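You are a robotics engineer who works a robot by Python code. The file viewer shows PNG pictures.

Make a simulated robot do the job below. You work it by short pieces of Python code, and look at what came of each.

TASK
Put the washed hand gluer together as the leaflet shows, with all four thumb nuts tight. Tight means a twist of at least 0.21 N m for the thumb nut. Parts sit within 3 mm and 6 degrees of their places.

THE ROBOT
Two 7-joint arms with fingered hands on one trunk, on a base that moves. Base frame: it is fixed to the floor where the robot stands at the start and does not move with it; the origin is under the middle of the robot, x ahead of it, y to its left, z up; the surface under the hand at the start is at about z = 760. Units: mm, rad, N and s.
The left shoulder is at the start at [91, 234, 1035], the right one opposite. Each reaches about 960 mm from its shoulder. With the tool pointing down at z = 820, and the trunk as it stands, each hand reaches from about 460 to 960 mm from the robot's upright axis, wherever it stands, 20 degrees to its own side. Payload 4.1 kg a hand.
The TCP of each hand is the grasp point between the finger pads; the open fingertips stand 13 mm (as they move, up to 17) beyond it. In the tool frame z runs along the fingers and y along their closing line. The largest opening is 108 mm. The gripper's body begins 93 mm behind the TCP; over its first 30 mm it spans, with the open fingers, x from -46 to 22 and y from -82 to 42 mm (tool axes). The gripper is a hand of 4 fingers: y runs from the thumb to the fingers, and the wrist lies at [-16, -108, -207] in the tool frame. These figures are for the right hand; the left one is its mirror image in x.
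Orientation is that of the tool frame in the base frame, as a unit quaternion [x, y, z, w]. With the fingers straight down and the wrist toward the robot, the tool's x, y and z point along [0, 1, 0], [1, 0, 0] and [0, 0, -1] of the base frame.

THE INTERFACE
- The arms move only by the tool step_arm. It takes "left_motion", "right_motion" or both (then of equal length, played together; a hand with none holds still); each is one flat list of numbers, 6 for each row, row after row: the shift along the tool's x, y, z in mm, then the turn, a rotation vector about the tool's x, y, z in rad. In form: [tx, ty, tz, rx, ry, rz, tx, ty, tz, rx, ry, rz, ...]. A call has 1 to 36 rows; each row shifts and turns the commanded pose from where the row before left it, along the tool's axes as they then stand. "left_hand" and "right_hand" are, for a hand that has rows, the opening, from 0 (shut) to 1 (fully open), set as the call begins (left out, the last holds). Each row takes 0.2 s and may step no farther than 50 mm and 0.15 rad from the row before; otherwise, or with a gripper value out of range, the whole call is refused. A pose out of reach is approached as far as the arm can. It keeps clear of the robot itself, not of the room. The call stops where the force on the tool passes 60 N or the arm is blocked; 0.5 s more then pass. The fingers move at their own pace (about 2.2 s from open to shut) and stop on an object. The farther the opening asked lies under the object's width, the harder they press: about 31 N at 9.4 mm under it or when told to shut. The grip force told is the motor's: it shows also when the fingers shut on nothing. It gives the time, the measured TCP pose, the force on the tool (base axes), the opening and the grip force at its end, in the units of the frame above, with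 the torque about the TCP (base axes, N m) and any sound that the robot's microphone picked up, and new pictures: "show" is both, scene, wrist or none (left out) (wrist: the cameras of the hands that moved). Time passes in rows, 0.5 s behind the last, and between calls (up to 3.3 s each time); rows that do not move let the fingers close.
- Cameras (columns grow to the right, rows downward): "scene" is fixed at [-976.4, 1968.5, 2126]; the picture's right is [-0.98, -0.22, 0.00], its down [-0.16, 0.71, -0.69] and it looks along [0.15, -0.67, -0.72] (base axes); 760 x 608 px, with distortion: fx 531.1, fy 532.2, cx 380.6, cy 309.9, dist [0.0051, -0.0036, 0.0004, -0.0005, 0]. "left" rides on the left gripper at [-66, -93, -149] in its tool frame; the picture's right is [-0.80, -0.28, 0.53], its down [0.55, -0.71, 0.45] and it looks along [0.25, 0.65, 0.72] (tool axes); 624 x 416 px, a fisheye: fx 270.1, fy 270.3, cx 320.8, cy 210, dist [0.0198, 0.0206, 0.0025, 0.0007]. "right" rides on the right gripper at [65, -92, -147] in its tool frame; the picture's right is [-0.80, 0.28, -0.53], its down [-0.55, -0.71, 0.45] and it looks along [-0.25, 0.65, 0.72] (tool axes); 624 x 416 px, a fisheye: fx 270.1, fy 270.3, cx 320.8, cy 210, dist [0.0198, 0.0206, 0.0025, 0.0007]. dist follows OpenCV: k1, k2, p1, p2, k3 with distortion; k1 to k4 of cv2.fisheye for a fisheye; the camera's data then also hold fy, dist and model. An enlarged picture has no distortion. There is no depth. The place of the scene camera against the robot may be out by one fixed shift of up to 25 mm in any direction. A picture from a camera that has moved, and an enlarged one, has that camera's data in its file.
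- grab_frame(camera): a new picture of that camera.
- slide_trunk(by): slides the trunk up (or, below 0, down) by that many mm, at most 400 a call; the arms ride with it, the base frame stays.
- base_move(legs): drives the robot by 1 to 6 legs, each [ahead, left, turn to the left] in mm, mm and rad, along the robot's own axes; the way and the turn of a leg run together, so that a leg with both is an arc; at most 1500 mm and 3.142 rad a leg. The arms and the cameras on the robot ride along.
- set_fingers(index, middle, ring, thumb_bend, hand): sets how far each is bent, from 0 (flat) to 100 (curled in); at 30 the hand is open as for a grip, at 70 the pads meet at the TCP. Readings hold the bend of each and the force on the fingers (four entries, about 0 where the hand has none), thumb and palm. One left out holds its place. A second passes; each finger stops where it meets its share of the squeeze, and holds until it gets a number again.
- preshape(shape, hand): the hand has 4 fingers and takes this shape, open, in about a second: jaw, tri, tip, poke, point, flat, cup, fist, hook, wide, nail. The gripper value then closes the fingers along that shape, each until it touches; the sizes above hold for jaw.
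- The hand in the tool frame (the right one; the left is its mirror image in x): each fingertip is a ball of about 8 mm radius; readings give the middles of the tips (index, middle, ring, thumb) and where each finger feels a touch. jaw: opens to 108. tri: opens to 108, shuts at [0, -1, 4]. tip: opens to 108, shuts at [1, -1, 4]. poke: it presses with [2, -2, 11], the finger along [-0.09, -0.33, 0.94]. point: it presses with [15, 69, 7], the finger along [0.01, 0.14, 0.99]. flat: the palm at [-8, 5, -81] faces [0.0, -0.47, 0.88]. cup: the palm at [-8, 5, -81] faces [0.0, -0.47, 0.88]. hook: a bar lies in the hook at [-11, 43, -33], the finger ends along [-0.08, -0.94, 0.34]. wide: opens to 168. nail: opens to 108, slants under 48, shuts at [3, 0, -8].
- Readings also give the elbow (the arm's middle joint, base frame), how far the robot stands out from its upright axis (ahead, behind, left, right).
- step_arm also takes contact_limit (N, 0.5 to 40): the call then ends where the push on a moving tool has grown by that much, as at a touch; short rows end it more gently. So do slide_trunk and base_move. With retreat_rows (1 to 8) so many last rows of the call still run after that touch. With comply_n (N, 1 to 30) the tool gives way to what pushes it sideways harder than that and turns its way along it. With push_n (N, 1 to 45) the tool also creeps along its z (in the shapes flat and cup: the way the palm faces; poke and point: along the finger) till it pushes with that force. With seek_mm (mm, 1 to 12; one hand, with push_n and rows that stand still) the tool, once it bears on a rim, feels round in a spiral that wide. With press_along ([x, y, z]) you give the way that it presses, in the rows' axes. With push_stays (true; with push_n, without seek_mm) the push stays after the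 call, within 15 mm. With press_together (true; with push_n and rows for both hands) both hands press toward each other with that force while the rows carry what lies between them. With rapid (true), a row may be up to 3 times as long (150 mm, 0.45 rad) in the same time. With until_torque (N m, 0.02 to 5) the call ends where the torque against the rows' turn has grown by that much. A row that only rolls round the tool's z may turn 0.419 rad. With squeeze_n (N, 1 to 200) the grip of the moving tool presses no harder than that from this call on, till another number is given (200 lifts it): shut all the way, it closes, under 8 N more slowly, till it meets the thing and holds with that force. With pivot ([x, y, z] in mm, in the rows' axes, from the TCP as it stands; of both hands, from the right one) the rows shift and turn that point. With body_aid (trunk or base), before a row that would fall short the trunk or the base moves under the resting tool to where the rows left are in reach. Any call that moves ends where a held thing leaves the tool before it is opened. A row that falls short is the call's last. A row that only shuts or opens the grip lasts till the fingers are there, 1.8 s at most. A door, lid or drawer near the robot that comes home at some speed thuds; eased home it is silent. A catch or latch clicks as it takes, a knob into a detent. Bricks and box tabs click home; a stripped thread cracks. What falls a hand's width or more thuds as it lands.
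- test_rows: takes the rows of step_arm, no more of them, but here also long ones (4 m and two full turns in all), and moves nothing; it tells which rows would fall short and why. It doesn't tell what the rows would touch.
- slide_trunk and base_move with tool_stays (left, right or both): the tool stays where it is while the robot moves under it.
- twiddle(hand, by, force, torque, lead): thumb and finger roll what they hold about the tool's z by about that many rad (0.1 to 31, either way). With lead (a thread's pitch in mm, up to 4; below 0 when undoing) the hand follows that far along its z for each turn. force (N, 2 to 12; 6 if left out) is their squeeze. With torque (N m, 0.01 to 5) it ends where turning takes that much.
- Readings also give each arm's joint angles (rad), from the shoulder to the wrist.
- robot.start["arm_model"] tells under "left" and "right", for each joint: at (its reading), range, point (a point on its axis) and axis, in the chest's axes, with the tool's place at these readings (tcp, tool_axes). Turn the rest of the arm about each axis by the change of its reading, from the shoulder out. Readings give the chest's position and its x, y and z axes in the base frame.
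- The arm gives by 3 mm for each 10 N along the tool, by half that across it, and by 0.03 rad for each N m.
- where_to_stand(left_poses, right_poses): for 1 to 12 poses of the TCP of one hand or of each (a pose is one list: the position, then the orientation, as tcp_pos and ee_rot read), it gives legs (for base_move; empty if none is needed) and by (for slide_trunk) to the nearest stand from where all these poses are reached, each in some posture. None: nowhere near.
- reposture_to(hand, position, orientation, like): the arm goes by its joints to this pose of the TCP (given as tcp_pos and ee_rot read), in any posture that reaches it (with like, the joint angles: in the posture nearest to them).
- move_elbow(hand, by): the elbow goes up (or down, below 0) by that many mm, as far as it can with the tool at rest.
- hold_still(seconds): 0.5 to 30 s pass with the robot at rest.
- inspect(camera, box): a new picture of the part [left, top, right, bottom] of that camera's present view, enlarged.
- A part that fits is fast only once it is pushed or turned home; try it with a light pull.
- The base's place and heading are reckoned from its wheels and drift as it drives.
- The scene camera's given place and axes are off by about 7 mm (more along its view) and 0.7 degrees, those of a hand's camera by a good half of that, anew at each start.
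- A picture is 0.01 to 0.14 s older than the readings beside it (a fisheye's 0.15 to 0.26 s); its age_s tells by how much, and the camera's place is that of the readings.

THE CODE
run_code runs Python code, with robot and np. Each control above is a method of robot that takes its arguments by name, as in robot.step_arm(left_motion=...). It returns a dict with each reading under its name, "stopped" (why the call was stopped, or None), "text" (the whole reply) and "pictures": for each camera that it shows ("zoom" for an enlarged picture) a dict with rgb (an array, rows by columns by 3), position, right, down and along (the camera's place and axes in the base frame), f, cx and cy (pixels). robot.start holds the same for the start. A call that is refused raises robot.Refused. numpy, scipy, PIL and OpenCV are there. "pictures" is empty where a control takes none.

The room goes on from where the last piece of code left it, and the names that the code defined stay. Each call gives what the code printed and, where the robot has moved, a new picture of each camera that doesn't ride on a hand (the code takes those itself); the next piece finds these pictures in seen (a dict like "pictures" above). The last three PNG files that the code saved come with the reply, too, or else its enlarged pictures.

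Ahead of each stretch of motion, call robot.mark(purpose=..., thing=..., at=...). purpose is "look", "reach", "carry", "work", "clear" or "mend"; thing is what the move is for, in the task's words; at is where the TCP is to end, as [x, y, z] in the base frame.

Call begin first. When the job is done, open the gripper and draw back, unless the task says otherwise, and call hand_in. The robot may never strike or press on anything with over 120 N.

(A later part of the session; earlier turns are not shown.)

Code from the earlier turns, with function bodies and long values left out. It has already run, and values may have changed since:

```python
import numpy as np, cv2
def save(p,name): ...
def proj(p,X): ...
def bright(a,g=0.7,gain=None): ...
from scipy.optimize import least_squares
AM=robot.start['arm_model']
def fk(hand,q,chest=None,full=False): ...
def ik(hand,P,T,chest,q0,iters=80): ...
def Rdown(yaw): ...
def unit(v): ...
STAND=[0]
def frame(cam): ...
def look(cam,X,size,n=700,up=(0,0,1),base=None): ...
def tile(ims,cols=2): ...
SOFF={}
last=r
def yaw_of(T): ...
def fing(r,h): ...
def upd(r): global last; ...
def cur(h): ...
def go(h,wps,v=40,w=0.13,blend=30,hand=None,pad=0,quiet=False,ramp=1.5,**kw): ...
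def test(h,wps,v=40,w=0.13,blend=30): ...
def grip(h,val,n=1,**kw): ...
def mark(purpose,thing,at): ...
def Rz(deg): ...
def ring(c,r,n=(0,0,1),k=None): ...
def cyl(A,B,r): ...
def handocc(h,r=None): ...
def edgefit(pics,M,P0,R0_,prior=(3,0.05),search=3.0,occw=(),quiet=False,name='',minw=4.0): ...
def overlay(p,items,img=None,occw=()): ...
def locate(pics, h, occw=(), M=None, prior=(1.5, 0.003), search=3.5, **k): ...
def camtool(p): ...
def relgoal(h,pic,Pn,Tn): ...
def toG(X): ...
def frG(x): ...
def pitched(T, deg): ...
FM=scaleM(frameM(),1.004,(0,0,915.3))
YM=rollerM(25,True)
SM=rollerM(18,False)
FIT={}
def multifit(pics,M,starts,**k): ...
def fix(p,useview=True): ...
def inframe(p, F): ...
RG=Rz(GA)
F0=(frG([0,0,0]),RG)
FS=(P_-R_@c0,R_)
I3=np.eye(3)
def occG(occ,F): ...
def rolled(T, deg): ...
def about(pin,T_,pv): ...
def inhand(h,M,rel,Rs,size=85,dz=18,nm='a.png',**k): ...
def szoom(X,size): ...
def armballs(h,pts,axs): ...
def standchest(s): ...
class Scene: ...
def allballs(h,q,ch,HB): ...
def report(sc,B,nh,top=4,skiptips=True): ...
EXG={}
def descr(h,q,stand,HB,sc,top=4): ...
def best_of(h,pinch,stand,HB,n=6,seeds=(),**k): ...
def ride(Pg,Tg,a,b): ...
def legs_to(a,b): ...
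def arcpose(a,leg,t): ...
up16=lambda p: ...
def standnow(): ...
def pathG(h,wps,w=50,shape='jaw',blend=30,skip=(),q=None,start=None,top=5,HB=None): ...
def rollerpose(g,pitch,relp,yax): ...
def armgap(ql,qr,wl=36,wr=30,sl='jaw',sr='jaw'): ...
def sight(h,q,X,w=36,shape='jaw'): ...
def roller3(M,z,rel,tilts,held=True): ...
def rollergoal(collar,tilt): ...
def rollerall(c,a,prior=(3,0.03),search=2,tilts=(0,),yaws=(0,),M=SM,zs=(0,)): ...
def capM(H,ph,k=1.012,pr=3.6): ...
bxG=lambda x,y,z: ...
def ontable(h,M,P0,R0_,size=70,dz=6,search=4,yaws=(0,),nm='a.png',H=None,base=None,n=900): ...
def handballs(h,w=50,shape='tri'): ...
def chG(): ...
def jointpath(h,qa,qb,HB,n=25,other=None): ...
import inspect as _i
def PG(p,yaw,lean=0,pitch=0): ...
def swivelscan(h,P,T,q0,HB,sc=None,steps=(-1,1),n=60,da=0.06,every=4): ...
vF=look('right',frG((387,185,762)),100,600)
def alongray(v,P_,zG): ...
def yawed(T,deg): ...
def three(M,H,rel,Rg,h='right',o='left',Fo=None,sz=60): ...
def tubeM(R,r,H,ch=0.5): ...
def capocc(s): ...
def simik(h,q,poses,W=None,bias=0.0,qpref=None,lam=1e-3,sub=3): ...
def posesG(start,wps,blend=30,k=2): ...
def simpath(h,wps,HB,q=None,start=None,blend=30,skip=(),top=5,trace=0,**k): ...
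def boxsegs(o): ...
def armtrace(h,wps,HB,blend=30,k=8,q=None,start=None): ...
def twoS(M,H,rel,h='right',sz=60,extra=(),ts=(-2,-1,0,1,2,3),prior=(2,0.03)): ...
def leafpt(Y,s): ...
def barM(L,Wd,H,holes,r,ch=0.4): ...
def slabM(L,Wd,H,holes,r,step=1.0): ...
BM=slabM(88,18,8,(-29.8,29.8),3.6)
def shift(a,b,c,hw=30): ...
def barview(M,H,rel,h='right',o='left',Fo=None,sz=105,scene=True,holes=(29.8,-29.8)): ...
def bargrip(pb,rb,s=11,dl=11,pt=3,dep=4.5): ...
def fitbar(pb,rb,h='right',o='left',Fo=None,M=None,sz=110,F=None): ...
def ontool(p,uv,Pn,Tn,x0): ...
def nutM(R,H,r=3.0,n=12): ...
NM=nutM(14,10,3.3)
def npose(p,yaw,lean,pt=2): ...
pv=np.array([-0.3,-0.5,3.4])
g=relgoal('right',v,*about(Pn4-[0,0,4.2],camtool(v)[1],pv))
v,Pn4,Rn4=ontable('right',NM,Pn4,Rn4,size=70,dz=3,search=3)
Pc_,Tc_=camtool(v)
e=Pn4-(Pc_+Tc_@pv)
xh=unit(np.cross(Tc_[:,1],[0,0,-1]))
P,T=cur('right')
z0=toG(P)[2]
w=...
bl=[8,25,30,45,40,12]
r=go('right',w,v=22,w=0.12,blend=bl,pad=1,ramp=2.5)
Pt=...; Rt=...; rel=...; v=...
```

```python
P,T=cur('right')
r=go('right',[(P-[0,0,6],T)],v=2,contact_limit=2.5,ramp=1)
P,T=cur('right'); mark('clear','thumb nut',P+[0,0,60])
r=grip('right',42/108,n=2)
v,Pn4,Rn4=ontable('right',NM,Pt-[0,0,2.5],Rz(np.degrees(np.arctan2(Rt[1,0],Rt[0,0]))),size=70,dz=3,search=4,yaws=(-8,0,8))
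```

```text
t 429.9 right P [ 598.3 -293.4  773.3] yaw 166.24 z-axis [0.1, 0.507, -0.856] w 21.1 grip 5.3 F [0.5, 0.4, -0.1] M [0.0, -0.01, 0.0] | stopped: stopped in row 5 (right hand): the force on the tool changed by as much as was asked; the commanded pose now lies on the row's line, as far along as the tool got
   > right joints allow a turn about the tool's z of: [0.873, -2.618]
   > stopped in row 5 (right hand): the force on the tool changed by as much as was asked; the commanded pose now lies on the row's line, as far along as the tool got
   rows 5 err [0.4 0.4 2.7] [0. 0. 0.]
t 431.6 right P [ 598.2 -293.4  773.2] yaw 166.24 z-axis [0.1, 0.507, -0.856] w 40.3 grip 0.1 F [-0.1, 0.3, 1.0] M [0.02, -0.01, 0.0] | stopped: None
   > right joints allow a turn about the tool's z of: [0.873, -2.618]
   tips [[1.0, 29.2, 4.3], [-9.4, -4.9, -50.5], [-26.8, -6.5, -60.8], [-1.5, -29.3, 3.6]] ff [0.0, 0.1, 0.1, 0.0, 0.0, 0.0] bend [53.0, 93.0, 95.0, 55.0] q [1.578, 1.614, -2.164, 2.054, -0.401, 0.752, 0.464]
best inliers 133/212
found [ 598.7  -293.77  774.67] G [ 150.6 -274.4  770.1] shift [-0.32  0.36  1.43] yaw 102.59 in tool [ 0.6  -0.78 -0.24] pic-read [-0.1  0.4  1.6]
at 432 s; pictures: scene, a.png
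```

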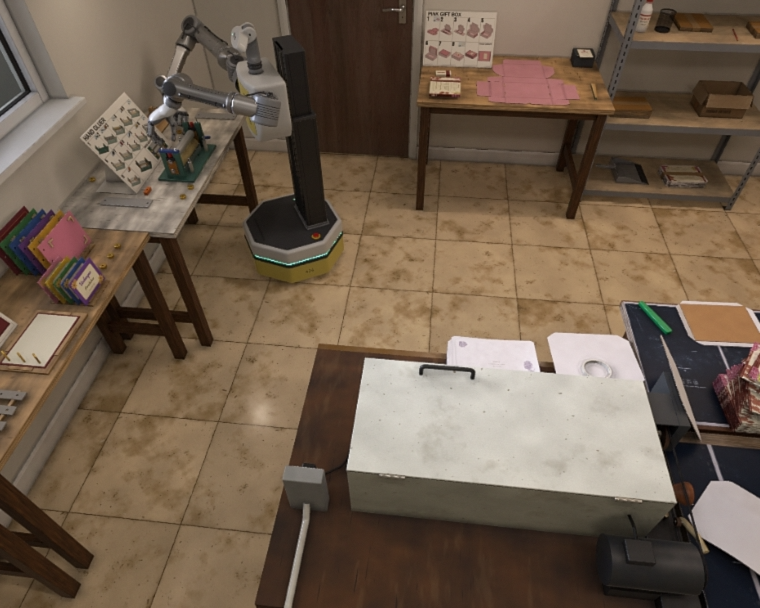

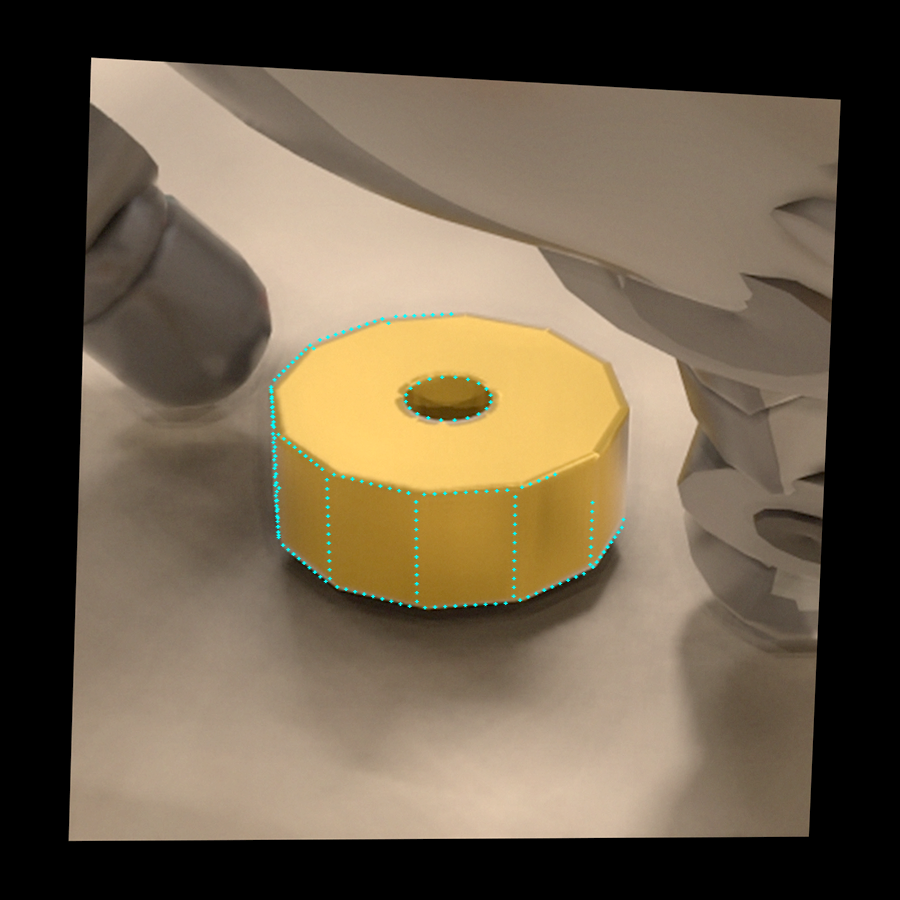

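```python
EXG['nut4']=bxG((137,165),(-288,-260),(757,771)); EXG['nuta']=bxG((-98,-70),(187,215),(757,771)); EXG['nutb']=bxG((-90,-62),(261,289),(757,771))
EXG['plateL']=bxG((47,263),(304,362),(757,765)); EXG['bar1']=(np.array([18.8,-233,761.]),Rz(12.2),np.array([44,9,4.]))
pf,rf=multifit(vF,NM,[(frG((387,185,770)),Rz(a)) for a in (0,8,16,23)],prior=(2,[0.003,0.003,0.1]),search=8,depth=1); print('far nut',toG(pf),toG(alongray(vF,pf,770)))
NF=toG(alongray(vF,pf,770))
sc=Scene(); HBl=handballs('left',40,'tip')
print(np.round(AM['left']['range'],2).tolist(), last['left_joint angles'])
seedsL=[np.array(x) for x in ([1.7,0.95,-2.2,1.5,0.1,0.2,1.1],[1.8,1.0,-2.2,1.3,-1.5,0.3,-2.7],[1.3,1.0,-1.5,1.3,-1.5,0.6,2.4],[1.3,1.0,-1.5,1.6,0.9,-0.5,0.2])]
for st3 in ((-380,150,-10,0),(-380,220,-15,0),(-380,280,-20,0),(-380,330,-30,0)):
    S=best_of('left',(NF[0],NF[1],766.5),st3,HBl,n=2,seeds=seedsL); print(st3)
    for s_ in S[:3]: print('  ',round(s_[1],1),descr('left',s_[0],st3,HBl,sc,top=3))
```

```text
best inliers 126/292
far nut [388.97 184.55 769.54] [388.57 183.45 770.  ]
[[-1.15, 2.97], [-0.4, 2.57], [-2.57, 2.57], [0.03, 2.51], [-2.86, 2.86], [-2.01, 2.01], [-3.0, 3.0]] [2.285, 1.765, -1.873, 1.906, -1.382, 1.197, -2.653]
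(-380, 150, -10, 0)
   8.9 q [1.6, 0.95, -2.08, 1.34, 0.01, 0.56, 0.83] yawG -110 lean -28 pitch 2 P [387.0, 184.0, 770.0] wrist [348.0, 321.0, 956.0] elbow [103.0, 508.0, 1093.0] [(13.4, 'wall', 34), (20.2, 'prop', 49), (24.7, 'prop2', 49)]
   9.2 q [1.65, 0.97, -2.15, 1.46, 0.13, 0.38, 0.82] yawG -102 lean -29 pitch 2 P [386.0, 184.0, 770.0] wrist [328.0, 314.0, 956.0] elbow [99.0, 510.0, 1110.0] [(16.9, 'wall', 34), (20.3, 'prop', 49), (24.9, 'prop2', 49)]
   9.2 q [1.77, 0.92, -2.35, 1.54, 0.59, 0.36, 0.46] yawG -102 lean -29 pitch 2 P [386.0, 184.0, 770.0] wrist [328.0, 314.0, 956.0] elbow [100.0, 485.0, 1144.0] [(16.9, 'wall', 34), (20.3, 'prop', 49), (24.9, 'prop2', 49)]
(-380, 220, -15, 0)
   9.2 q [1.64, 0.97, -2.13, 1.48, 0.08, 0.3, 0.92] yawG -103 lean -28 pitch 2 P [386.0, 184.0, 770.0] wrist [330.0, 315.0, 956.0] elbow [128.0, 539.0, 1109.0] [(16.6, 'wall', 34), (20.3, 'prop', 49), (24.9, 'prop2', 49)]
   9.2 q [1.64, 0.97, -2.13, 1.48, 0.08, 0.3, 0.92] yawG -103 lean -28 pitch 2 P [386.0, 184.0, 770.0] wrist [330.0, 315.0, 956.0] elbow [128.0, 539.0, 1109.0] [(16.6, 'wall', 34), (20.3, 'prop', 49), (24.9, 'prop2', 49)]
   9.3 q [1.78, 0.91, -2.35, 1.58, 0.67, 0.3, 0.43] yawG -105 lean -28 pitch 2 P [387.0, 184.0, 770.0] wrist [335.0, 317.0, 956.0] elbow [127.0, 509.0, 1147.0] [(15.8, 'wall', 34), (20.2, 'prop', 49), (24.8, 'prop2', 49)]
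(-380, 280, -20, 0)
   8.9 q [1.65, 0.97, -2.16, 1.45, 0.15, 0.36, 0.84] yawG -110 lean -28 pitch 2 P [387.0, 184.0, 770.0] wrist [348.0, 321.0, 956.0] elbow [154.0, 551.0, 1112.0] [(13.4, 'wall', 34), (20.2, 'prop', 49), (24.7, 'prop2', 49)]
   8.9 q [1.67, 0.96, -2.19, 1.47, 0.21, 0.35, 0.79] yawG -110 lean -28 pitch 2 P [387.0, 184.0, 770.0] wrist [348.0, 321.0, 956.0] elbow [154.0, 548.0, 1116.0] [(13.4, 'wall', 34), (20.2, 'prop', 49), (24.7, 'prop2', 49)]
   8.9 q [1.77, 0.92, -2.35, 1.54, 0.6, 0.33, 0.48] yawG -110 lean -28 pitch 2 P [387.0, 184.0, 770.0] wrist [348.0, 321.0, 956.0] elbow [151.0, 527.0, 1144.0] [(13.4, 'wall', 34), (20.1, 'prop', 49), (24.6, 'prop2', 49)]
(-380, 330, -30, 0)
   9.7 q [1.62, 1.14, -2.15, 1.55, 0.07, 0.26, 0.92] yawG -110 lean -28 pitch 2 P [387.0, 184.0, 770.0] wrist [347.0, 321.0, 956.0] elbow [183.0, 571.0, 1114.0] [(13.4, 'wall', 34), (20.0, 'prop', 49), (24.5, 'prop2', 49)]
   9.7 q [1.62, 1.14, -2.15, 1.55, 0.07, 0.27, 0.92] yawG -110 lean -28 pitch 2 P [387.0, 184.0, 770.0] wrist [347.0, 321.0, 956.0] elbow [183.0, 571.0, 1114.0] [(13.4, 'wall', 34), (20.0, 'prop', 49), (24.5, 'prop2', 49)]
   33.6 q [1.61, 1.17, -2.06, 1.78, 0.81, -0.1, 0.26] yawG -102 lean -30 pitch 2 P [387.0, 184.0, 770.0] wrist [323.0, 315.0, 953.0] elbow [180.0, 581.0, 1115.0] [(17.0, 'wall', 34), (18.6, 'prop', 49), (23.2, 'prop2', 50)]
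at 432 s; pictures: none, as the robot has not moved
```

```python
print('stand 1 in G',toG([0,0,0]))
def nailballs(h,w=28):
    a=w/2+8; B=[]
    def cap(A,Bb,r,n=4):
        for t in np.linspace(0,1,n): B.append(np.r_[np.array(A)*(1-t)+np.array(Bb)*t,r])
    cap([2,a,-7.3],[4,a+19.5,-15],7.5,3); cap([4,a+19.5,-15],[6,39+a*0.45,-38],9,3); cap([6,39+a*0.45,-38],[9,33,-86],10)
    for x in (-10,-28): cap([x,32,-80],[x,28,-38],10); cap([x,28,-38],[x,0,-38],9); cap([x,0,-38],[x,-6,-60],8)
    cap([1,-a,-9],[1,-a-23.5,-14],8.5,3); cap([1,-a-23.5,-14],[0,-31-a*0.6,-42],10,3); cap([0,-31-a*0.6,-42],[0,-42,-95],15)
    for x in (-26,2): cap([x,24,-95],[x,-55,-135],21,5)
    cap([-16,-68,-150],[-16,-108,-207],44,3); B.append([65,-92,-147,24]); cap([60,-100,-160],[20,-105,-190],10,3)
    B=np.array(B,float)
    if h=='left': B[:,0]*=-1
    return B
HBN=nailballs('right',27)
for st3 in ((-385,40,0,0),(-385,100,-5,0),(-380,150,-10,0)):
    S=best_of('left',(NF[0],NF[1],766.5),st3,HBl,n=0,seeds=seedsL[:1]); print(st3)
    for s_ in S[:1]: print('  L',round(s_[1],1),descr('left',s_[0],st3,HBl,sc,top=3))
    for nm,p_,T_ in (('bar1',(18.8,-233,756),pitched(Rdown(102),3)),('studs',(0,-134.8,900),Rdown(90))):
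        q,e1,e2,m=ik('right',np.array(p_,float),T_,standchest(st3),np.array([1.6,1.6,-1.8,2.0,-0.8,1.2,1.6])); print('  R',nm,round(e1,1),descr('right',q,st3,HBN,Scene(('bar1','table')),top=3))
```

```text
stand 1 in G [-413.28   81.69   -4.53]
(-385, 40, 0, 0)
  L 9.2 q [1.65, 0.84, -2.2, 1.25, 0.21, 0.62, 0.7] yawG -102 lean -29 pitch 2 P [386.0, 184.0, 770.0] wrist [328.0, 314.0, 956.0] elbow [48.0, 439.0, 1100.0] [(16.9, 'wall', 34), (20.3, 'prop', 49), (24.9, 'prop2', 49)]
  R bar1 0.0 q [1.0, 1.58, -1.4, 2.03, -0.85, 0.92, 1.61] yawG 102 lean -0 pitch 3 P [19.0, -233.0, 756.0] wrist [59.0, -346.0, 957.0] elbow [-174.0, -558.0, 1064.0] [(-0.4, 'knob', 6), (27.9, 'base', 4), (38.3, 'post+1-1', 6)]
  R studs 0.0 q [1.58, 1.56, -1.55, 2.25, -0.91, 0.85, 2.32] yawG 90 lean -0 pitch 0 P [-0.0, -135.0, 900.0] wrist [16.0, -243.0, 1107.0] elbow [-147.0, -531.0, 1145.0] [(13.7, 'stud+1-1', 29), (15.4, 'post-1-1', 0), (17.1, 'post+1-1', 34)]
(-385, 100, -5, 0)
  L 9.2 q [1.66, 0.9, -2.18, 1.36, 0.19, 0.49, 0.75] yawG -102 lean -29 pitch 2 P [386.0, 184.0, 770.0] wrist [328.0, 314.0, 956.0] elbow [73.0, 477.0, 1107.0] [(16.9, 'wall', 34), (20.3, 'prop', 49), (24.9, 'prop2', 49)]
  R bar1 0.0 q [1.03, 1.53, -1.4, 1.89, -0.8, 1.05, 1.48] yawG 102 lean -0 pitch 3 P [19.0, -233.0, 756.0] wrist [59.0, -346.0, 957.0] elbow [-212.0, -511.0, 1058.0] [(-0.4, 'knob', 6), (27.9, 'base', 4), (38.3, 'post+1-1', 6)]
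  R studs 0.0 q [1.49, 1.57, -1.48, 2.16, -0.84, 0.96, 2.13] yawG 90 lean -0 pitch 0 P [0.0, -135.0, 900.0] wrist [16.0, -243.0, 1107.0] elbow [-202.0, -494.0, 1134.0] [(13.7, 'stud+1-1', 29), (15.4, 'post-1-1', 0), (17.1, 'post+1-1', 34)]
(-380, 150, -10, 0)
  L 9.2 q [1.65, 0.97, -2.15, 1.46, 0.13, 0.38, 0.82] yawG -102 lean -29 pitch 2 P [386.0, 184.0, 770.0] wrist [328.0, 314.0, 956.0] elbow [99.0, 510.0, 1110.0] [(16.9, 'wall', 34), (20.3, 'prop', 49), (24.9, 'prop2', 49)]
  R bar1 0.0 q [1.08, 1.47, -1.42, 1.76, -0.79, 1.17, 1.38] yawG 102 lean -0 pitch 3 P [19.0, -233.0, 756.0] wrist [59.0, -346.0, 957.0] elbow [-236.0, -469.0, 1051.0] [(-0.4, 'knob', 6), (27.9, 'base', 4), (38.3, 'post+1-1', 6)]
  R studs 0.0 q [1.46, 1.54, -1.45, 2.07, -0.79, 1.05, 1.99] yawG 90 lean -0 pitch 0 P [0.0, -135.0, 900.0] wrist [16.0, -243.0, 1107.0] elbow [-239.0, -457.0, 1127.0] [(13.7, 'stud+1-1', 29), (15.4, 'post-1-1', 0), (17.1, 'post+1-1', 34)]
at 432 s; pictures: none, as the robot has not moved
```

```python
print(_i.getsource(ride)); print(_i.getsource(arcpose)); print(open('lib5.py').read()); print(STAND,SOFF)
s=open('lib4.py').read(); print(s[s.index('def standT'):s.index('def leafX')]); s=open('lib7.py').read(); print(s[s.index('def locate'):])
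for st3 in ((-420,60,0,0),(-450,80,0,0),(-480,100,0,0)):
    S=best_of('left',(NF[0],NF[1],766.5),st3,HBl,n=0,seeds=seedsL[:1]); print(st3,round(S[0][1],1),descr('left',S[0][0],st3,HBl,sc,top=4))
```

```text
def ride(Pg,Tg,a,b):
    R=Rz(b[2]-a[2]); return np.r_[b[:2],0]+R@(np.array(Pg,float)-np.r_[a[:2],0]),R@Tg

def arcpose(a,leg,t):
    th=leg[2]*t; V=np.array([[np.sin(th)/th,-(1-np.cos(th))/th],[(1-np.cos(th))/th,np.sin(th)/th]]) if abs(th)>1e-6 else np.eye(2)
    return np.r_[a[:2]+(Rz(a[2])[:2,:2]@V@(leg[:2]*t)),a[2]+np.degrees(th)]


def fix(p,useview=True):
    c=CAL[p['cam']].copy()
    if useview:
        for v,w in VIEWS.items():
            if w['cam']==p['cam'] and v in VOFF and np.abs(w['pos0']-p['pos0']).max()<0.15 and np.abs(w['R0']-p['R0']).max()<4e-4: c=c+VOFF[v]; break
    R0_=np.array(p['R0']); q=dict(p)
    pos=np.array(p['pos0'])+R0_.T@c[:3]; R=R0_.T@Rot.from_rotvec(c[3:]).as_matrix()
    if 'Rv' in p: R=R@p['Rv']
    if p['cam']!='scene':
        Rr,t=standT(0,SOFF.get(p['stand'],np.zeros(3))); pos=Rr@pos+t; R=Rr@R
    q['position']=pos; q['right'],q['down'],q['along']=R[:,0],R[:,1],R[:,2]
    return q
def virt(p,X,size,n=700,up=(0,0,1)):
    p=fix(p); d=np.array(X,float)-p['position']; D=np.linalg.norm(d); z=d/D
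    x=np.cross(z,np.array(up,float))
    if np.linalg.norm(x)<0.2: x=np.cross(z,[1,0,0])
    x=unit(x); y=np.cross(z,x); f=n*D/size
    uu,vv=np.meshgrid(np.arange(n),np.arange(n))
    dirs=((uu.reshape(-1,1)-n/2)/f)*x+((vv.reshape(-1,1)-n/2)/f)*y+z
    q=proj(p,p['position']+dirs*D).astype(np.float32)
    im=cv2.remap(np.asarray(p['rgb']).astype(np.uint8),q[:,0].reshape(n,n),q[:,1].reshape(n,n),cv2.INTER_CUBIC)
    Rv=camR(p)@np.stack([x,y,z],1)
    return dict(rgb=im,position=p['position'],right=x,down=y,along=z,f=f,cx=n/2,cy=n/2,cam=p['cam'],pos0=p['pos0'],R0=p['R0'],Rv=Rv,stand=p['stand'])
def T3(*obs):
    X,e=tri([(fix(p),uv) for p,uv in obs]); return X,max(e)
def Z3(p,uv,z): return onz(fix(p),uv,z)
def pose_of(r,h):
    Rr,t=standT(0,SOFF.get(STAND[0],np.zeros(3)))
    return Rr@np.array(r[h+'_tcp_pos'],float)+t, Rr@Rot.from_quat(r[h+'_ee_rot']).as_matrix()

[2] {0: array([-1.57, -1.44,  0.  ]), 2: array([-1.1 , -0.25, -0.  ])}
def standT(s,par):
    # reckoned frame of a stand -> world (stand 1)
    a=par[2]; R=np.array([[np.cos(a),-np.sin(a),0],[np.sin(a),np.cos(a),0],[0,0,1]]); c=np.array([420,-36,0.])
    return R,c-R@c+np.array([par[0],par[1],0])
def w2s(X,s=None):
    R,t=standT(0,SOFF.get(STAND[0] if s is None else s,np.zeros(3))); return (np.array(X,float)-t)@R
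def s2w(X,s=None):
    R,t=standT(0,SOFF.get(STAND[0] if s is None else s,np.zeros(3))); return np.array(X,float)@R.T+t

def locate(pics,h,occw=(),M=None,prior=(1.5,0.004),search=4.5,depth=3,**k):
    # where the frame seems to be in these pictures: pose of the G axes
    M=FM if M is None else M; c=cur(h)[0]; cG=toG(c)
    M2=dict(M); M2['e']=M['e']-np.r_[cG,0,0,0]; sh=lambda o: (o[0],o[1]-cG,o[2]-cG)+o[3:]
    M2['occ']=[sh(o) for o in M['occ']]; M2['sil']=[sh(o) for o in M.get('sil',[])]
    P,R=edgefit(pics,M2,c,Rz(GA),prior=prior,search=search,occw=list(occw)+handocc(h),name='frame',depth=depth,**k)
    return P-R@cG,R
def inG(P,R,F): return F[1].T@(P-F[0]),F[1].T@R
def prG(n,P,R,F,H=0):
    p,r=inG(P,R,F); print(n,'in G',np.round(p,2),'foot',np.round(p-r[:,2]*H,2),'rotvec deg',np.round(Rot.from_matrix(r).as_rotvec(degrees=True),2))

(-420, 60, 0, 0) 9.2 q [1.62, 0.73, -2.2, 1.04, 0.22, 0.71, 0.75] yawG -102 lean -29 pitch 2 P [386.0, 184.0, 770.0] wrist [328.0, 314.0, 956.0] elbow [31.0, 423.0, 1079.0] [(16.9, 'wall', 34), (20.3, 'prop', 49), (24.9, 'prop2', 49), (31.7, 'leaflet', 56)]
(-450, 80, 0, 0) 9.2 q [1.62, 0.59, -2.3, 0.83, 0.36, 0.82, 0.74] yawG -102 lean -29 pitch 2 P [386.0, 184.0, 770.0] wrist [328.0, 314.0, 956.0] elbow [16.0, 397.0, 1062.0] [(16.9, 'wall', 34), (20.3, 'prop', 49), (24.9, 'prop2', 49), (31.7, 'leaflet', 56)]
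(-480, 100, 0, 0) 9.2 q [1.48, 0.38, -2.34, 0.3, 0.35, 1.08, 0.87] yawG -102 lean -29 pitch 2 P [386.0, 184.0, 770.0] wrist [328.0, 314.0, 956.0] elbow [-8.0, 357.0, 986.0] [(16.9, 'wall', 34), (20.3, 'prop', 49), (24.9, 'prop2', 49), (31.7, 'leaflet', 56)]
at 432 s; pictures: none, as the robot has not moved
```

```python
a_=standnow(); b_=np.array([-400,70,0,a_[3]]); leg=legs_to(a_,b_); print(a_,leg)
Pr0,Tr0=ride((19,-262,930),rolled(Rdown(-250),5),b_,a_); print(Pr0,yaw_of(Tr0))
P,T=cur('right'); w=[(P+[0,0,30],T),(frG(Pr0),RG@Tr0)]
qr=simpath('right',w,handballs('right',40,'tip'),blend=20,top=4,skip=('table','nut4')); ql=np.array(last['left_joint angles'])
for t in np.linspace(0,1,7):
    s_=arcpose(a_,leg,t); ch=standchest(np.r_[s_,a_[3]])
    print(np.round(s_),report(Scene(),allballs('right',qr,ch,handballs('right',40,'tip'))[2],59,2),report(Scene(),allballs('left',ql,ch,handballs('left',36,'jaw'))[2],len(handballs('left',36,'jaw')),2),np.round(fk('left',ql,ch)[0]))
```

```text
[-371.   -266.25   29.96   -2.53] [ 59.57 336.14  -0.52]
[ 157.81 -344.65  930.  ] 139.95862707514107
clear [(38.0, 'orangeR', 40, [150, -274, 769]), (44.8, 'cradle', 40, [150, -274, 769]), (51.5, 'bar1', 3, [150, -274, 769]), (59.9, 'rail2', 57, [150, -274, 769])] margin 0.39 err 0.0 [ 2.03  1.76 -2.14  1.94 -0.61  1.27  1.42]
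[-371. -266.   30.] [(106.0, 'wall', 'arm4'), (146.4, 'orangeR', 34)] [(209.3, 'stud-1+1', 0), (210.8, 'barL', 0)] [-104.  298. 1058.]
[-388. -212.   25.] [(142.1, 'wall', 'arm4'), (146.8, 'orangeR', 34)] [(226.1, 'stud-1+1', 0), (228.2, 'barL', 0)] [ -73.  327. 1058.]
[-400. -156.   20.] [(151.2, 'orangeR', 34), (154.5, 'nut4', 0)] [(210.1, 'cards', 23), (244.5, 'stud-1+1', 30)] [ -39.  353. 1058.]
[-408. -100.   15.] [(137.4, 'knob', 0), (139.9, 'stud+1-1', 3)] [(182.3, 'cards', 23), (256.2, 'leaflet', 3)] [  -4.  376. 1058.]
[-410.  -43.   10.] [(120.7, 'knob', 0), (121.3, 'stud+1-1', 3)] [(160.7, 'cards', 20), (234.3, 'leaflet', 3)] [  34.  396. 1058.]
[-407.   14.    5.] [(103.3, 'stud+1-1', 3), (106.0, 'post+1-1', 3)] [(147.2, 'cards', 20), (213.4, 'leaflet', 3)] [  73.  412. 1058.]
[-400.   70.    0.] [(86.8, 'stud+1-1', 3), (87.9, 'stud-1-1', 3)] [(137.3, 'cards', 20), (178.1, 'sill', 26)] [ 113.  425. 1058.]
at 432 s; pictures: none, as the robot has not moved
```

```python
Pr0,Tr0=ride((19,-255,850),rolled(Rdown(-255),3),b_,a_)
w=[(P+[0,0,25],T),(frG(Pr0),RG@Tr0)]
qr=simpath('right',w,handballs('right',40,'tip'),blend=15,top=3,skip=('table','nut4'))
print([report(Scene(),allballs('right',qr,standchest(np.r_[arcpose(a_,leg,t),a_[3]]),handballs('right',40,'tip'))[2],59,1)[0] for t in np.linspace(0,1,7)])
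mark('reach','second blue bar',frG((19,-233,757)))
r=go('right',w,blend=15,v=30)
r=upd(robot.base_move(legs=[[round(float(leg[0]),1),round(float(leg[1]),1),round(float(leg[2]),4)]])); print(r['stopped'],r['robot x, y, heading'])
STAND[0]=3; SOFF[3]=SOFF[2].copy()
print(standnow(),toG(cur('right')[0]),toG(cur('left')[0]))
fr,fl=frame('right'),frame('left'); save(tile([bright(fr),bright(fl)]),'a.png')
```

```text
clear [(38.0, 'orangeR', 40, [150, -274, 769]), (44.8, 'cradle', 40, [150, -274, 769]), (51.5, 'bar1', 3, [150, -274, 769])] margin 0.31 err 0.0 [ 1.93  1.71 -2.26  1.99 -0.63  1.04  1.39]
[(66.3, 'orangeR', 34), (68.1, 'orangeR', 34), (78.4, 'orangeR', 34), (80.6, 'table', 0), (72.6, 'knob', 3), (54.1, 'knob', 3), (36.2, 'knob', 3)]
t 433.6 right P [ 609.1 -357.7  855.7] yaw 141.14 z-axis [0.029, 0.045, -0.999] w 41.1 grip 0.1 F [0.6, 0.8, 0.7] M [0.01, 0.0, 0.05] | stopped: None
   > right joints allow a turn about the tool's z of: [1.047, -3.84]
   rows 8 err [-0.16 -0.49  1.17] [4.3 3.4 0.9]
None [6.8, 7.2, 0.118]
[-406.69   87.94    0.55   -2.83] [  15.49 -233.52  850.87] [ 107.02  447.84 1053.27]
at 436 s; pictures: scene, a.png
```

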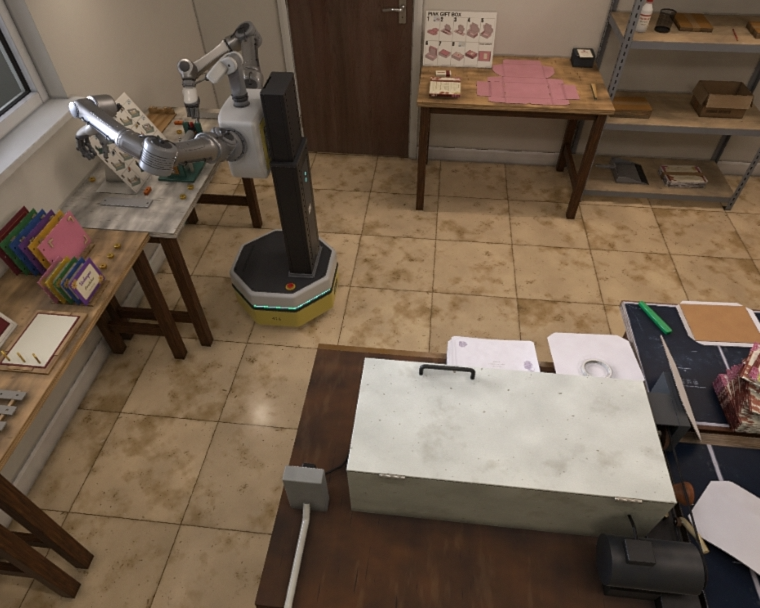

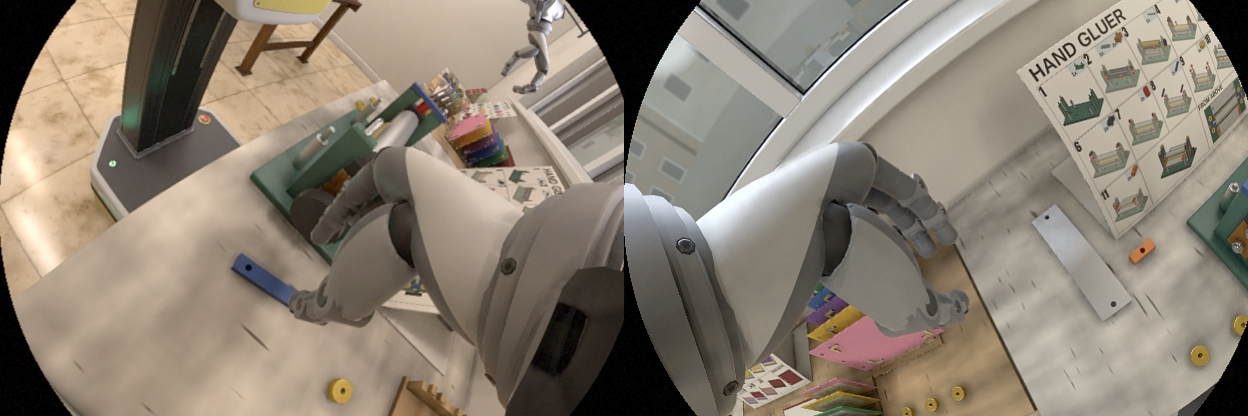

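```python
v1=look('right',frG((-25,-70,840)),260,1100); v2=look('right',frG((-35,60,860)),240,1000)
save(tile([overlay(v1,[(FM,*F0)],occw=handocc('right')),cv2.resize(np.asarray(overlay(v2,[(FM,*F0)],occw=handocc('right'))),(1100,1100))]),'a.png')
print(F0)
```

```text
(array([419.64, -37.07,   4.53]), array([[ 0.99, -0.11,  0.  ],
       [ 0.11,  0.99,  0.  ],
       [ 0.  ,  0.  ,  1.  ]]))
at 436 s; pictures: none, as the robot has not moved
```

View /workdir/runs/start0/a.png

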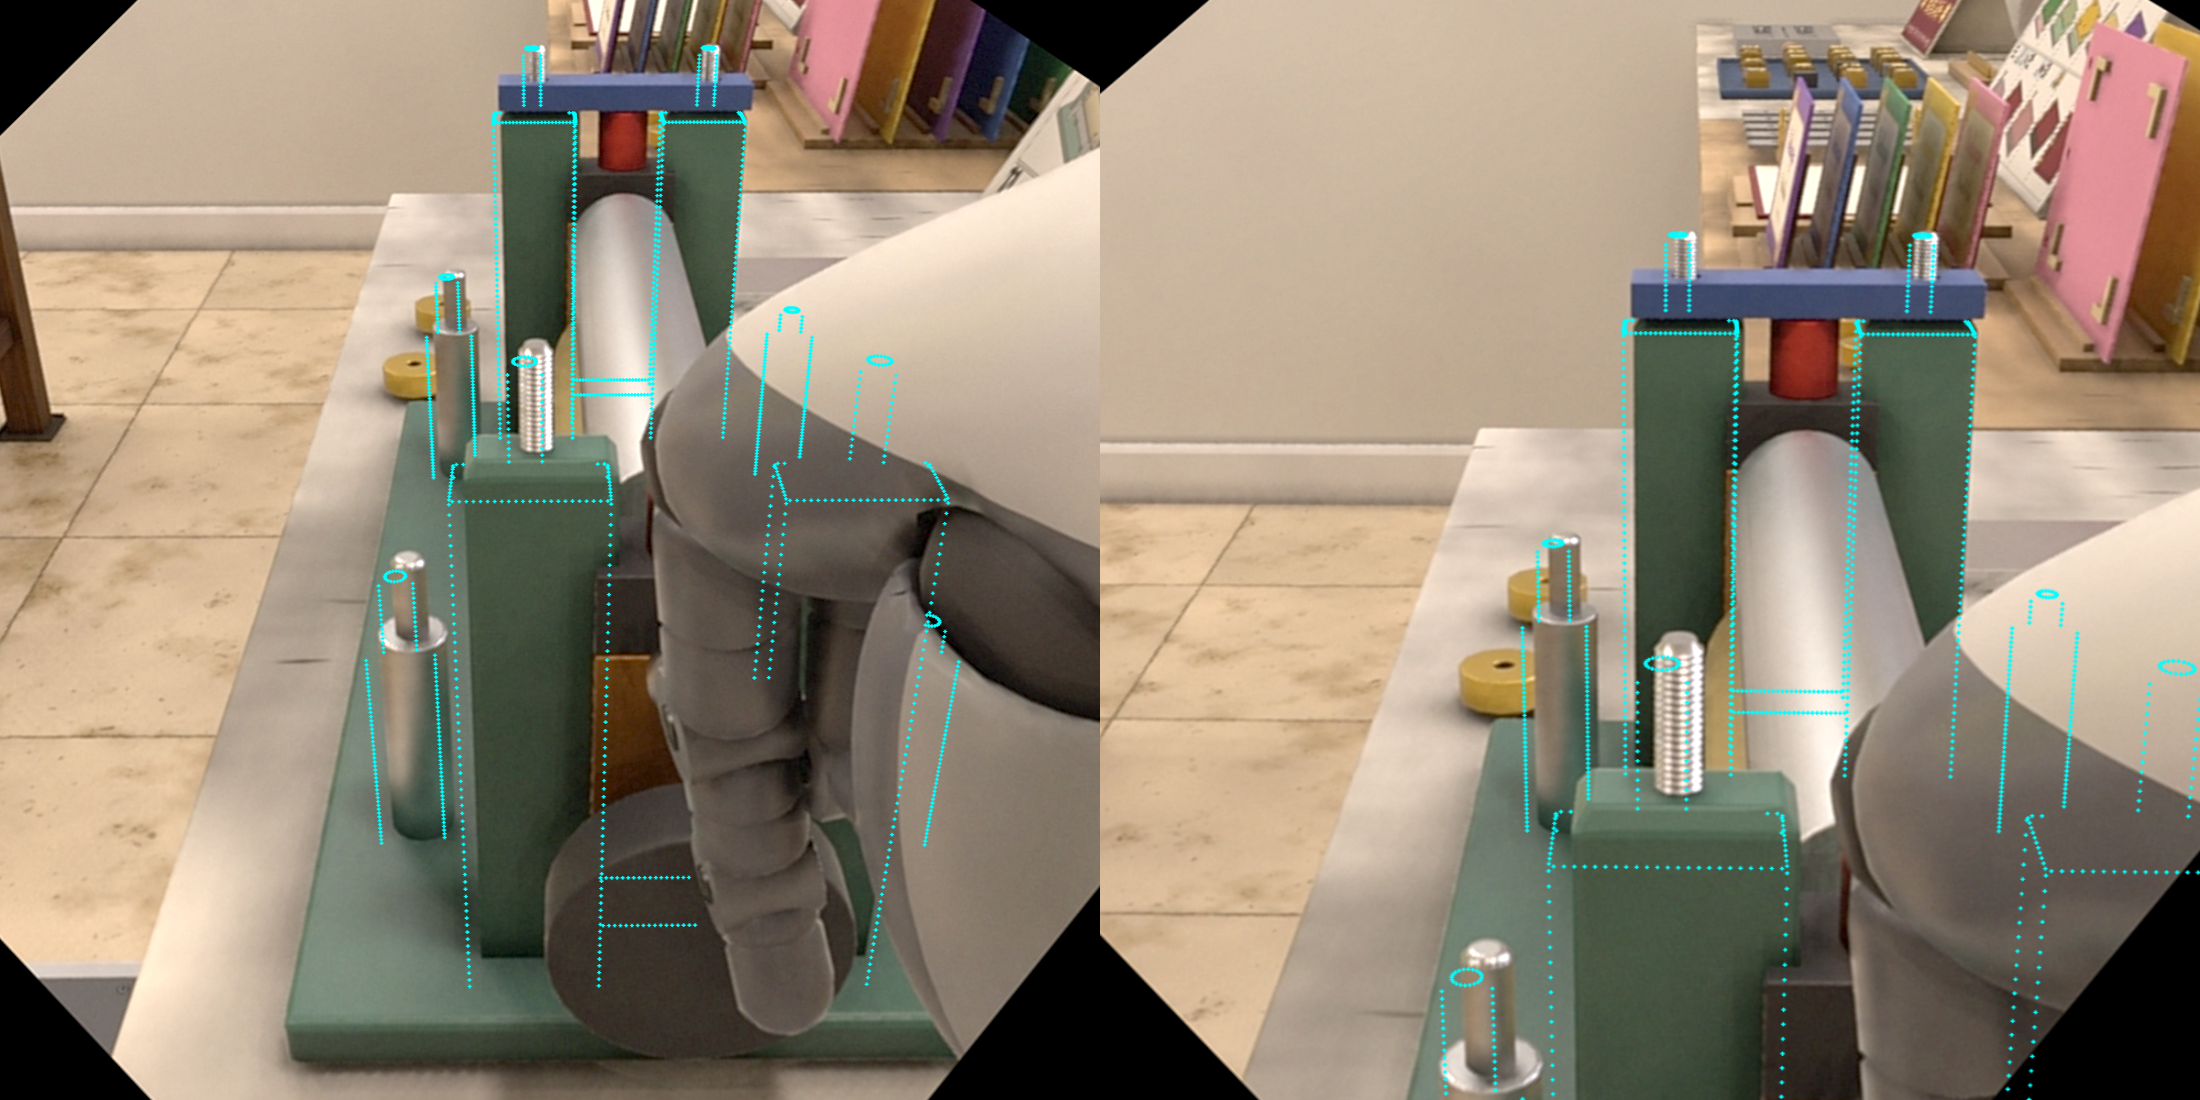

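```python
obs=[((-29.8,-134.8,915.3),(536,345)),((-29.8,134.8,915.3),(535,47)),((29.8,134.8,915.3),(711,47)),((-58.8,-95.8,849),(408,556)),((-58.8,95.8,849),(454,274))]
def res(x):
    SOFF[3]=np.array([x[0],x[1],x[2]/1000]); p=fix(v1); return np.concatenate([proj(p,frG(X))[0]-uv for X,uv in obs])
s_=least_squares(res,[0,-8,0]); res(s_.x); print(s_.x,np.round(s_.fun,1))
v1=look('right',frG((-25,-70,840)),260,1100); v3=look('left',frG((0,135,850)),200,1000)
Fr=locate([v1],'right',prior=(3,0.01)); print(toG(Fr[0]+Fr[1]@[0,-135,880])-[0,-135,880])
Fl=locate([v3],'left',prior=(3,0.01)); print(toG(Fl[0]+Fl[1]@[0,135,880])-[0,135,880])
save(tile([cv2.resize(np.asarray(overlay(v1,[(FM,*Fr)],occw=handocc('right'))),(1000,1000)),overlay(v3,[(FM,*Fl)])]),'b.png')
print(standnow(),toG(cur('right')[0]),toG(cur('left')[0]))
```

```text
[-2.27 -7.41 -4.82] [ 0.7  0.1  1.6 -3.3  0.  -3.5 -1.1  3.1 -1.3 -4.5]
frame shift [-0.57  3.26 -0.44] sd [0.06 0.21 0.17] turn deg [-0.13 -0.03 -0.06] sd [0.02 0.03 0.01] inl 391/1438
[-0.12  3.38 -0.68]
frame shift [0.41 1.61 1.63] sd [0.53 0.6  0.56] turn deg [0.3  0.14 0.06] sd [0.11 0.06 0.09] inl 174/857
[0.58 2.4  0.15]
[-408.51   81.48    0.48   -2.83] [  13.25 -240.53  850.87] [ 105.68  440.71 1053.27]
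at 436 s; pictures: b.png
```

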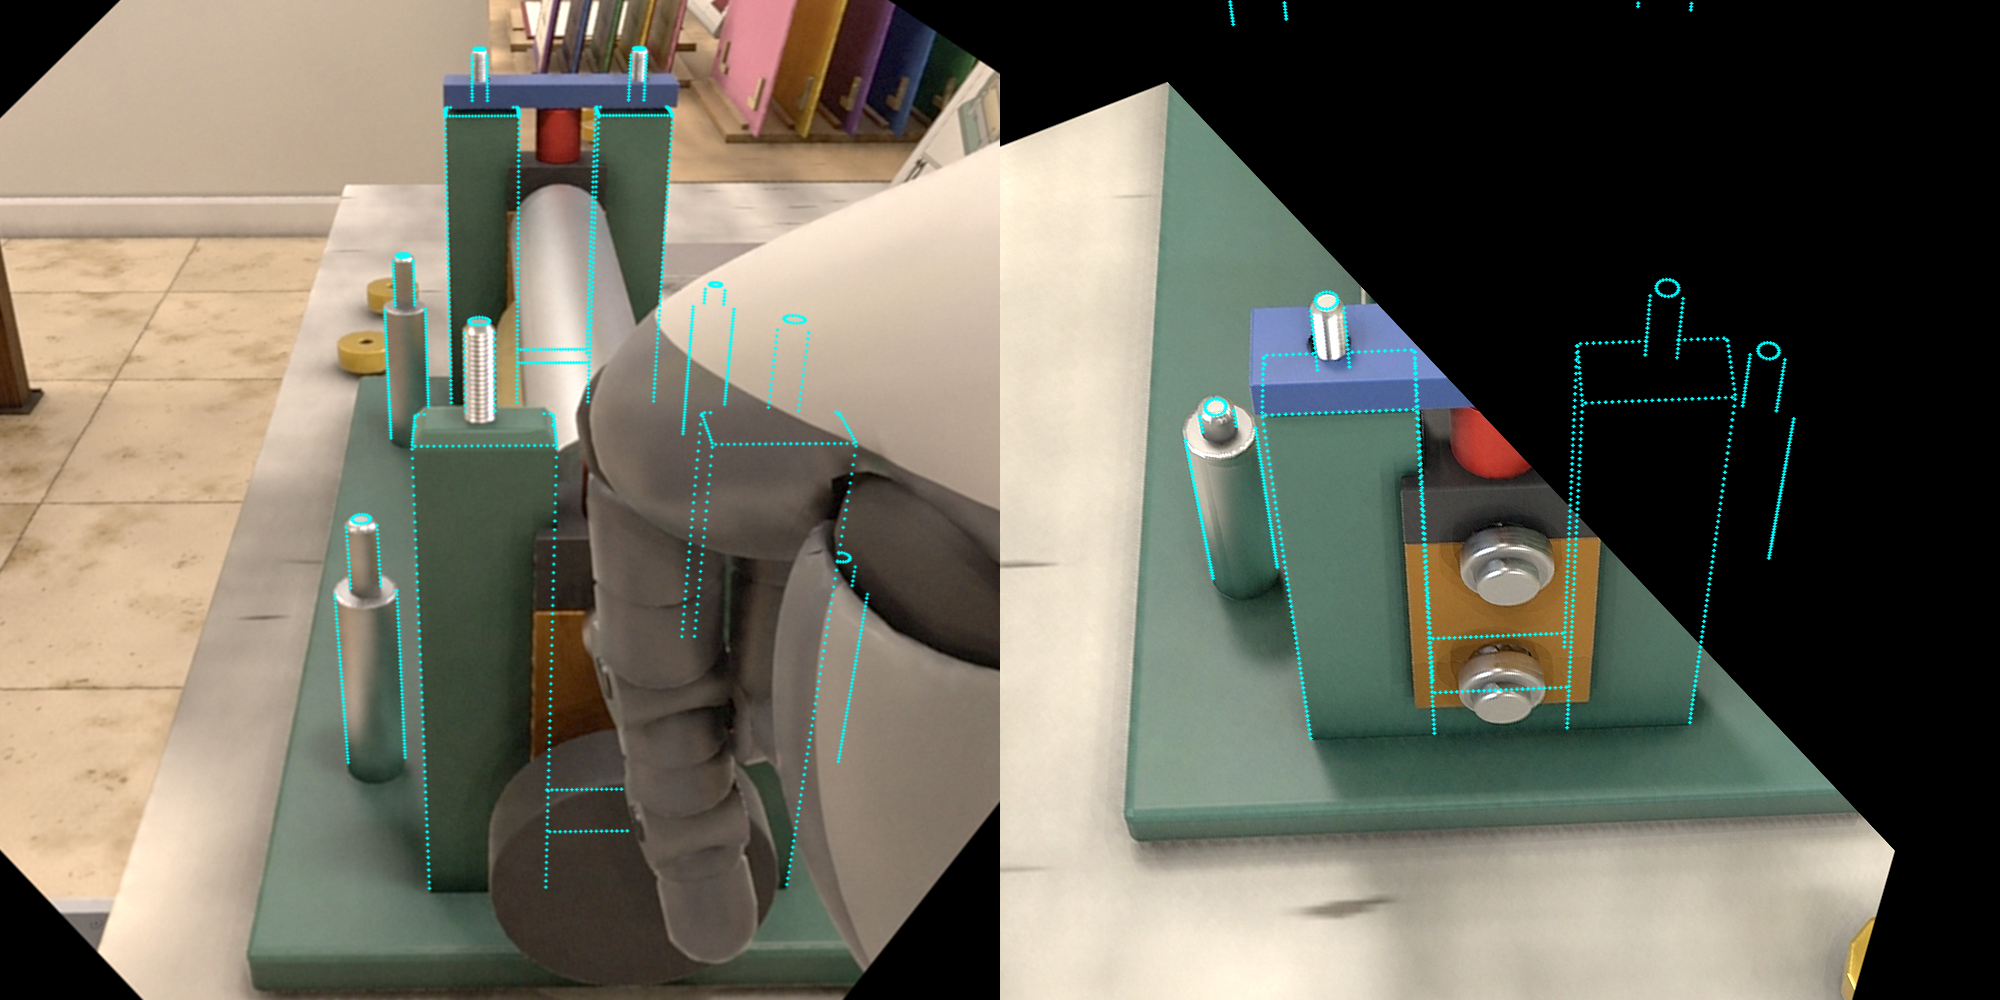

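```python
SOFF[3][:2]-=(RG@[0.2,2.8,0])[:2]
v1=look('right',frG((-25,-70,840)),260,1100); Fr=locate([v1],'right',prior=(3,0.01))
vk=inframe(look('right',frG((0,-185,795)),130,1000),Fr); vb1=inframe(look('right',frG((10,-233,762)),130,1000),Fr)
sK=inframe(szoom(frG((0,-200,790)),120),FS)
p1_,r1_=multifit([vb1],BM,[(np.array([18.8,-233,765]),Rz(12.2+a)) for a in (-2,0,2)],prior=(2,[0.003,0.003,0.05]),search=4,depth=1,occw=occG(handocc('right'),Fr)); print('bar1',p1_,np.degrees(np.arctan2(r1_[1,0],r1_[0,0])))
best=[]
for Rk in (27,28,29,30,31):
    for tk in (12,14,16):
        s=cyl((0,0,0),(0,tk,0),Rk); KM=dict(e=np.vstack([ring((0,0,0),Rk,(0,1,0),120),ring((0,tk,0),Rk,(0,1,0),120)]),occ=[s],sil=[s],step=1)
        pk,rk=edgefit([vk],KM,np.array([0,-179,811.]),I3,prior=([0.5,3,1.0],0.002),search=3,depth=1,occw=occG(handocc('right'),Fr),quiet=True); best.append((FIT['inl']/FIT['n'],Rk,tk,pk,KM))
best.sort(key=lambda t:-t[0]); print([(round(b[0],2),b[1],b[2],np.round(b[3],1).tolist()) for b in best[:5]])
save(tile([overlay(vk,[(best[0][4],best[0][3],I3)]),overlay(vb1,[(BM,p1_,r1_)])]),'a.png'); save(overlay(sK,[(best[0][4],best[0][3],I3),(BM,p1_,r1_)]),'b.png')
print([ (k,np.round(v,1) if k in('e',) and 0 else None) for k,v in YM.items()][:0],[(o[0],np.round(o[1],1),np.round(o[2],1),o[3]) for o in YM['occ']],[(o[0],np.round(o[1],1),np.round(o[2],1),o[3]) for o in SM['occ']])
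```

```text
frame shift [-0.51  0.58 -0.42] sd [0.06 0.21 0.17] turn deg [-0.13 -0.04 -0.08] sd [0.02 0.03 0.01] inl 398/1438
best inliers 170/256
bar1 [  19.39 -233.78  763.67] 12.158176342883024
[(0.67, 28, 16, [0.1, -180.5, 813.4]), (0.65, 29, 14, [0.4, -177.9, 811.4]), (0.6, 28, 12, [0.1, -180.6, 813.6]), (0.56, 29, 12, [0.3, -178.4, 811.5]), (0.56, 28, 14, [-0.3, -181.5, 815.4])]
[] [('c', array([  0. , -99.8,   0. ]), array([ 0. , 99.8,  0. ]), 25), ('c', array([ 0. , 99.8,  0. ]), array([  0. , 148.4,   0. ]), 6), ('c', array([  0. , 148.4,   0. ]), array([  0. , 154.2,   0. ]), 8.8), ('c', array([  0. , -99.8,   0. ]), array([   0. , -148.4,    0. ]), 6), ('c', array([   0. , -148.4,    0. ]), array([   0. , -154.2,    0. ]), 8.8), ('c', array([   0., -156.,    0.]), array([   0. , -163.5,    0. ]), 11.5), ('c', array([   0. , -163.5,    0. ]), array([   0., -179.,    0.]), 29)] [('c', array([  0. , -99.8,   0. ]), array([ 0. , 99.8,  0. ]), 18), ('c', array([ 0. , 99.8,  0. ]), array([  0. , 148.4,   0. ]), 6), ('c', array([  0. , 148.4,   0. ]), array([  0. , 154.2,   0. ]), 8.8), ('c', array([  0. , -99.8,   0. ]), array([   0. , -148.4,    0. ]), 6), ('c', array([   0. , -148.4,    0. ]), array([   0. , -154.2,    0. ]), 8.8)]
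at 436 s; pictures: a.png, b.png
```

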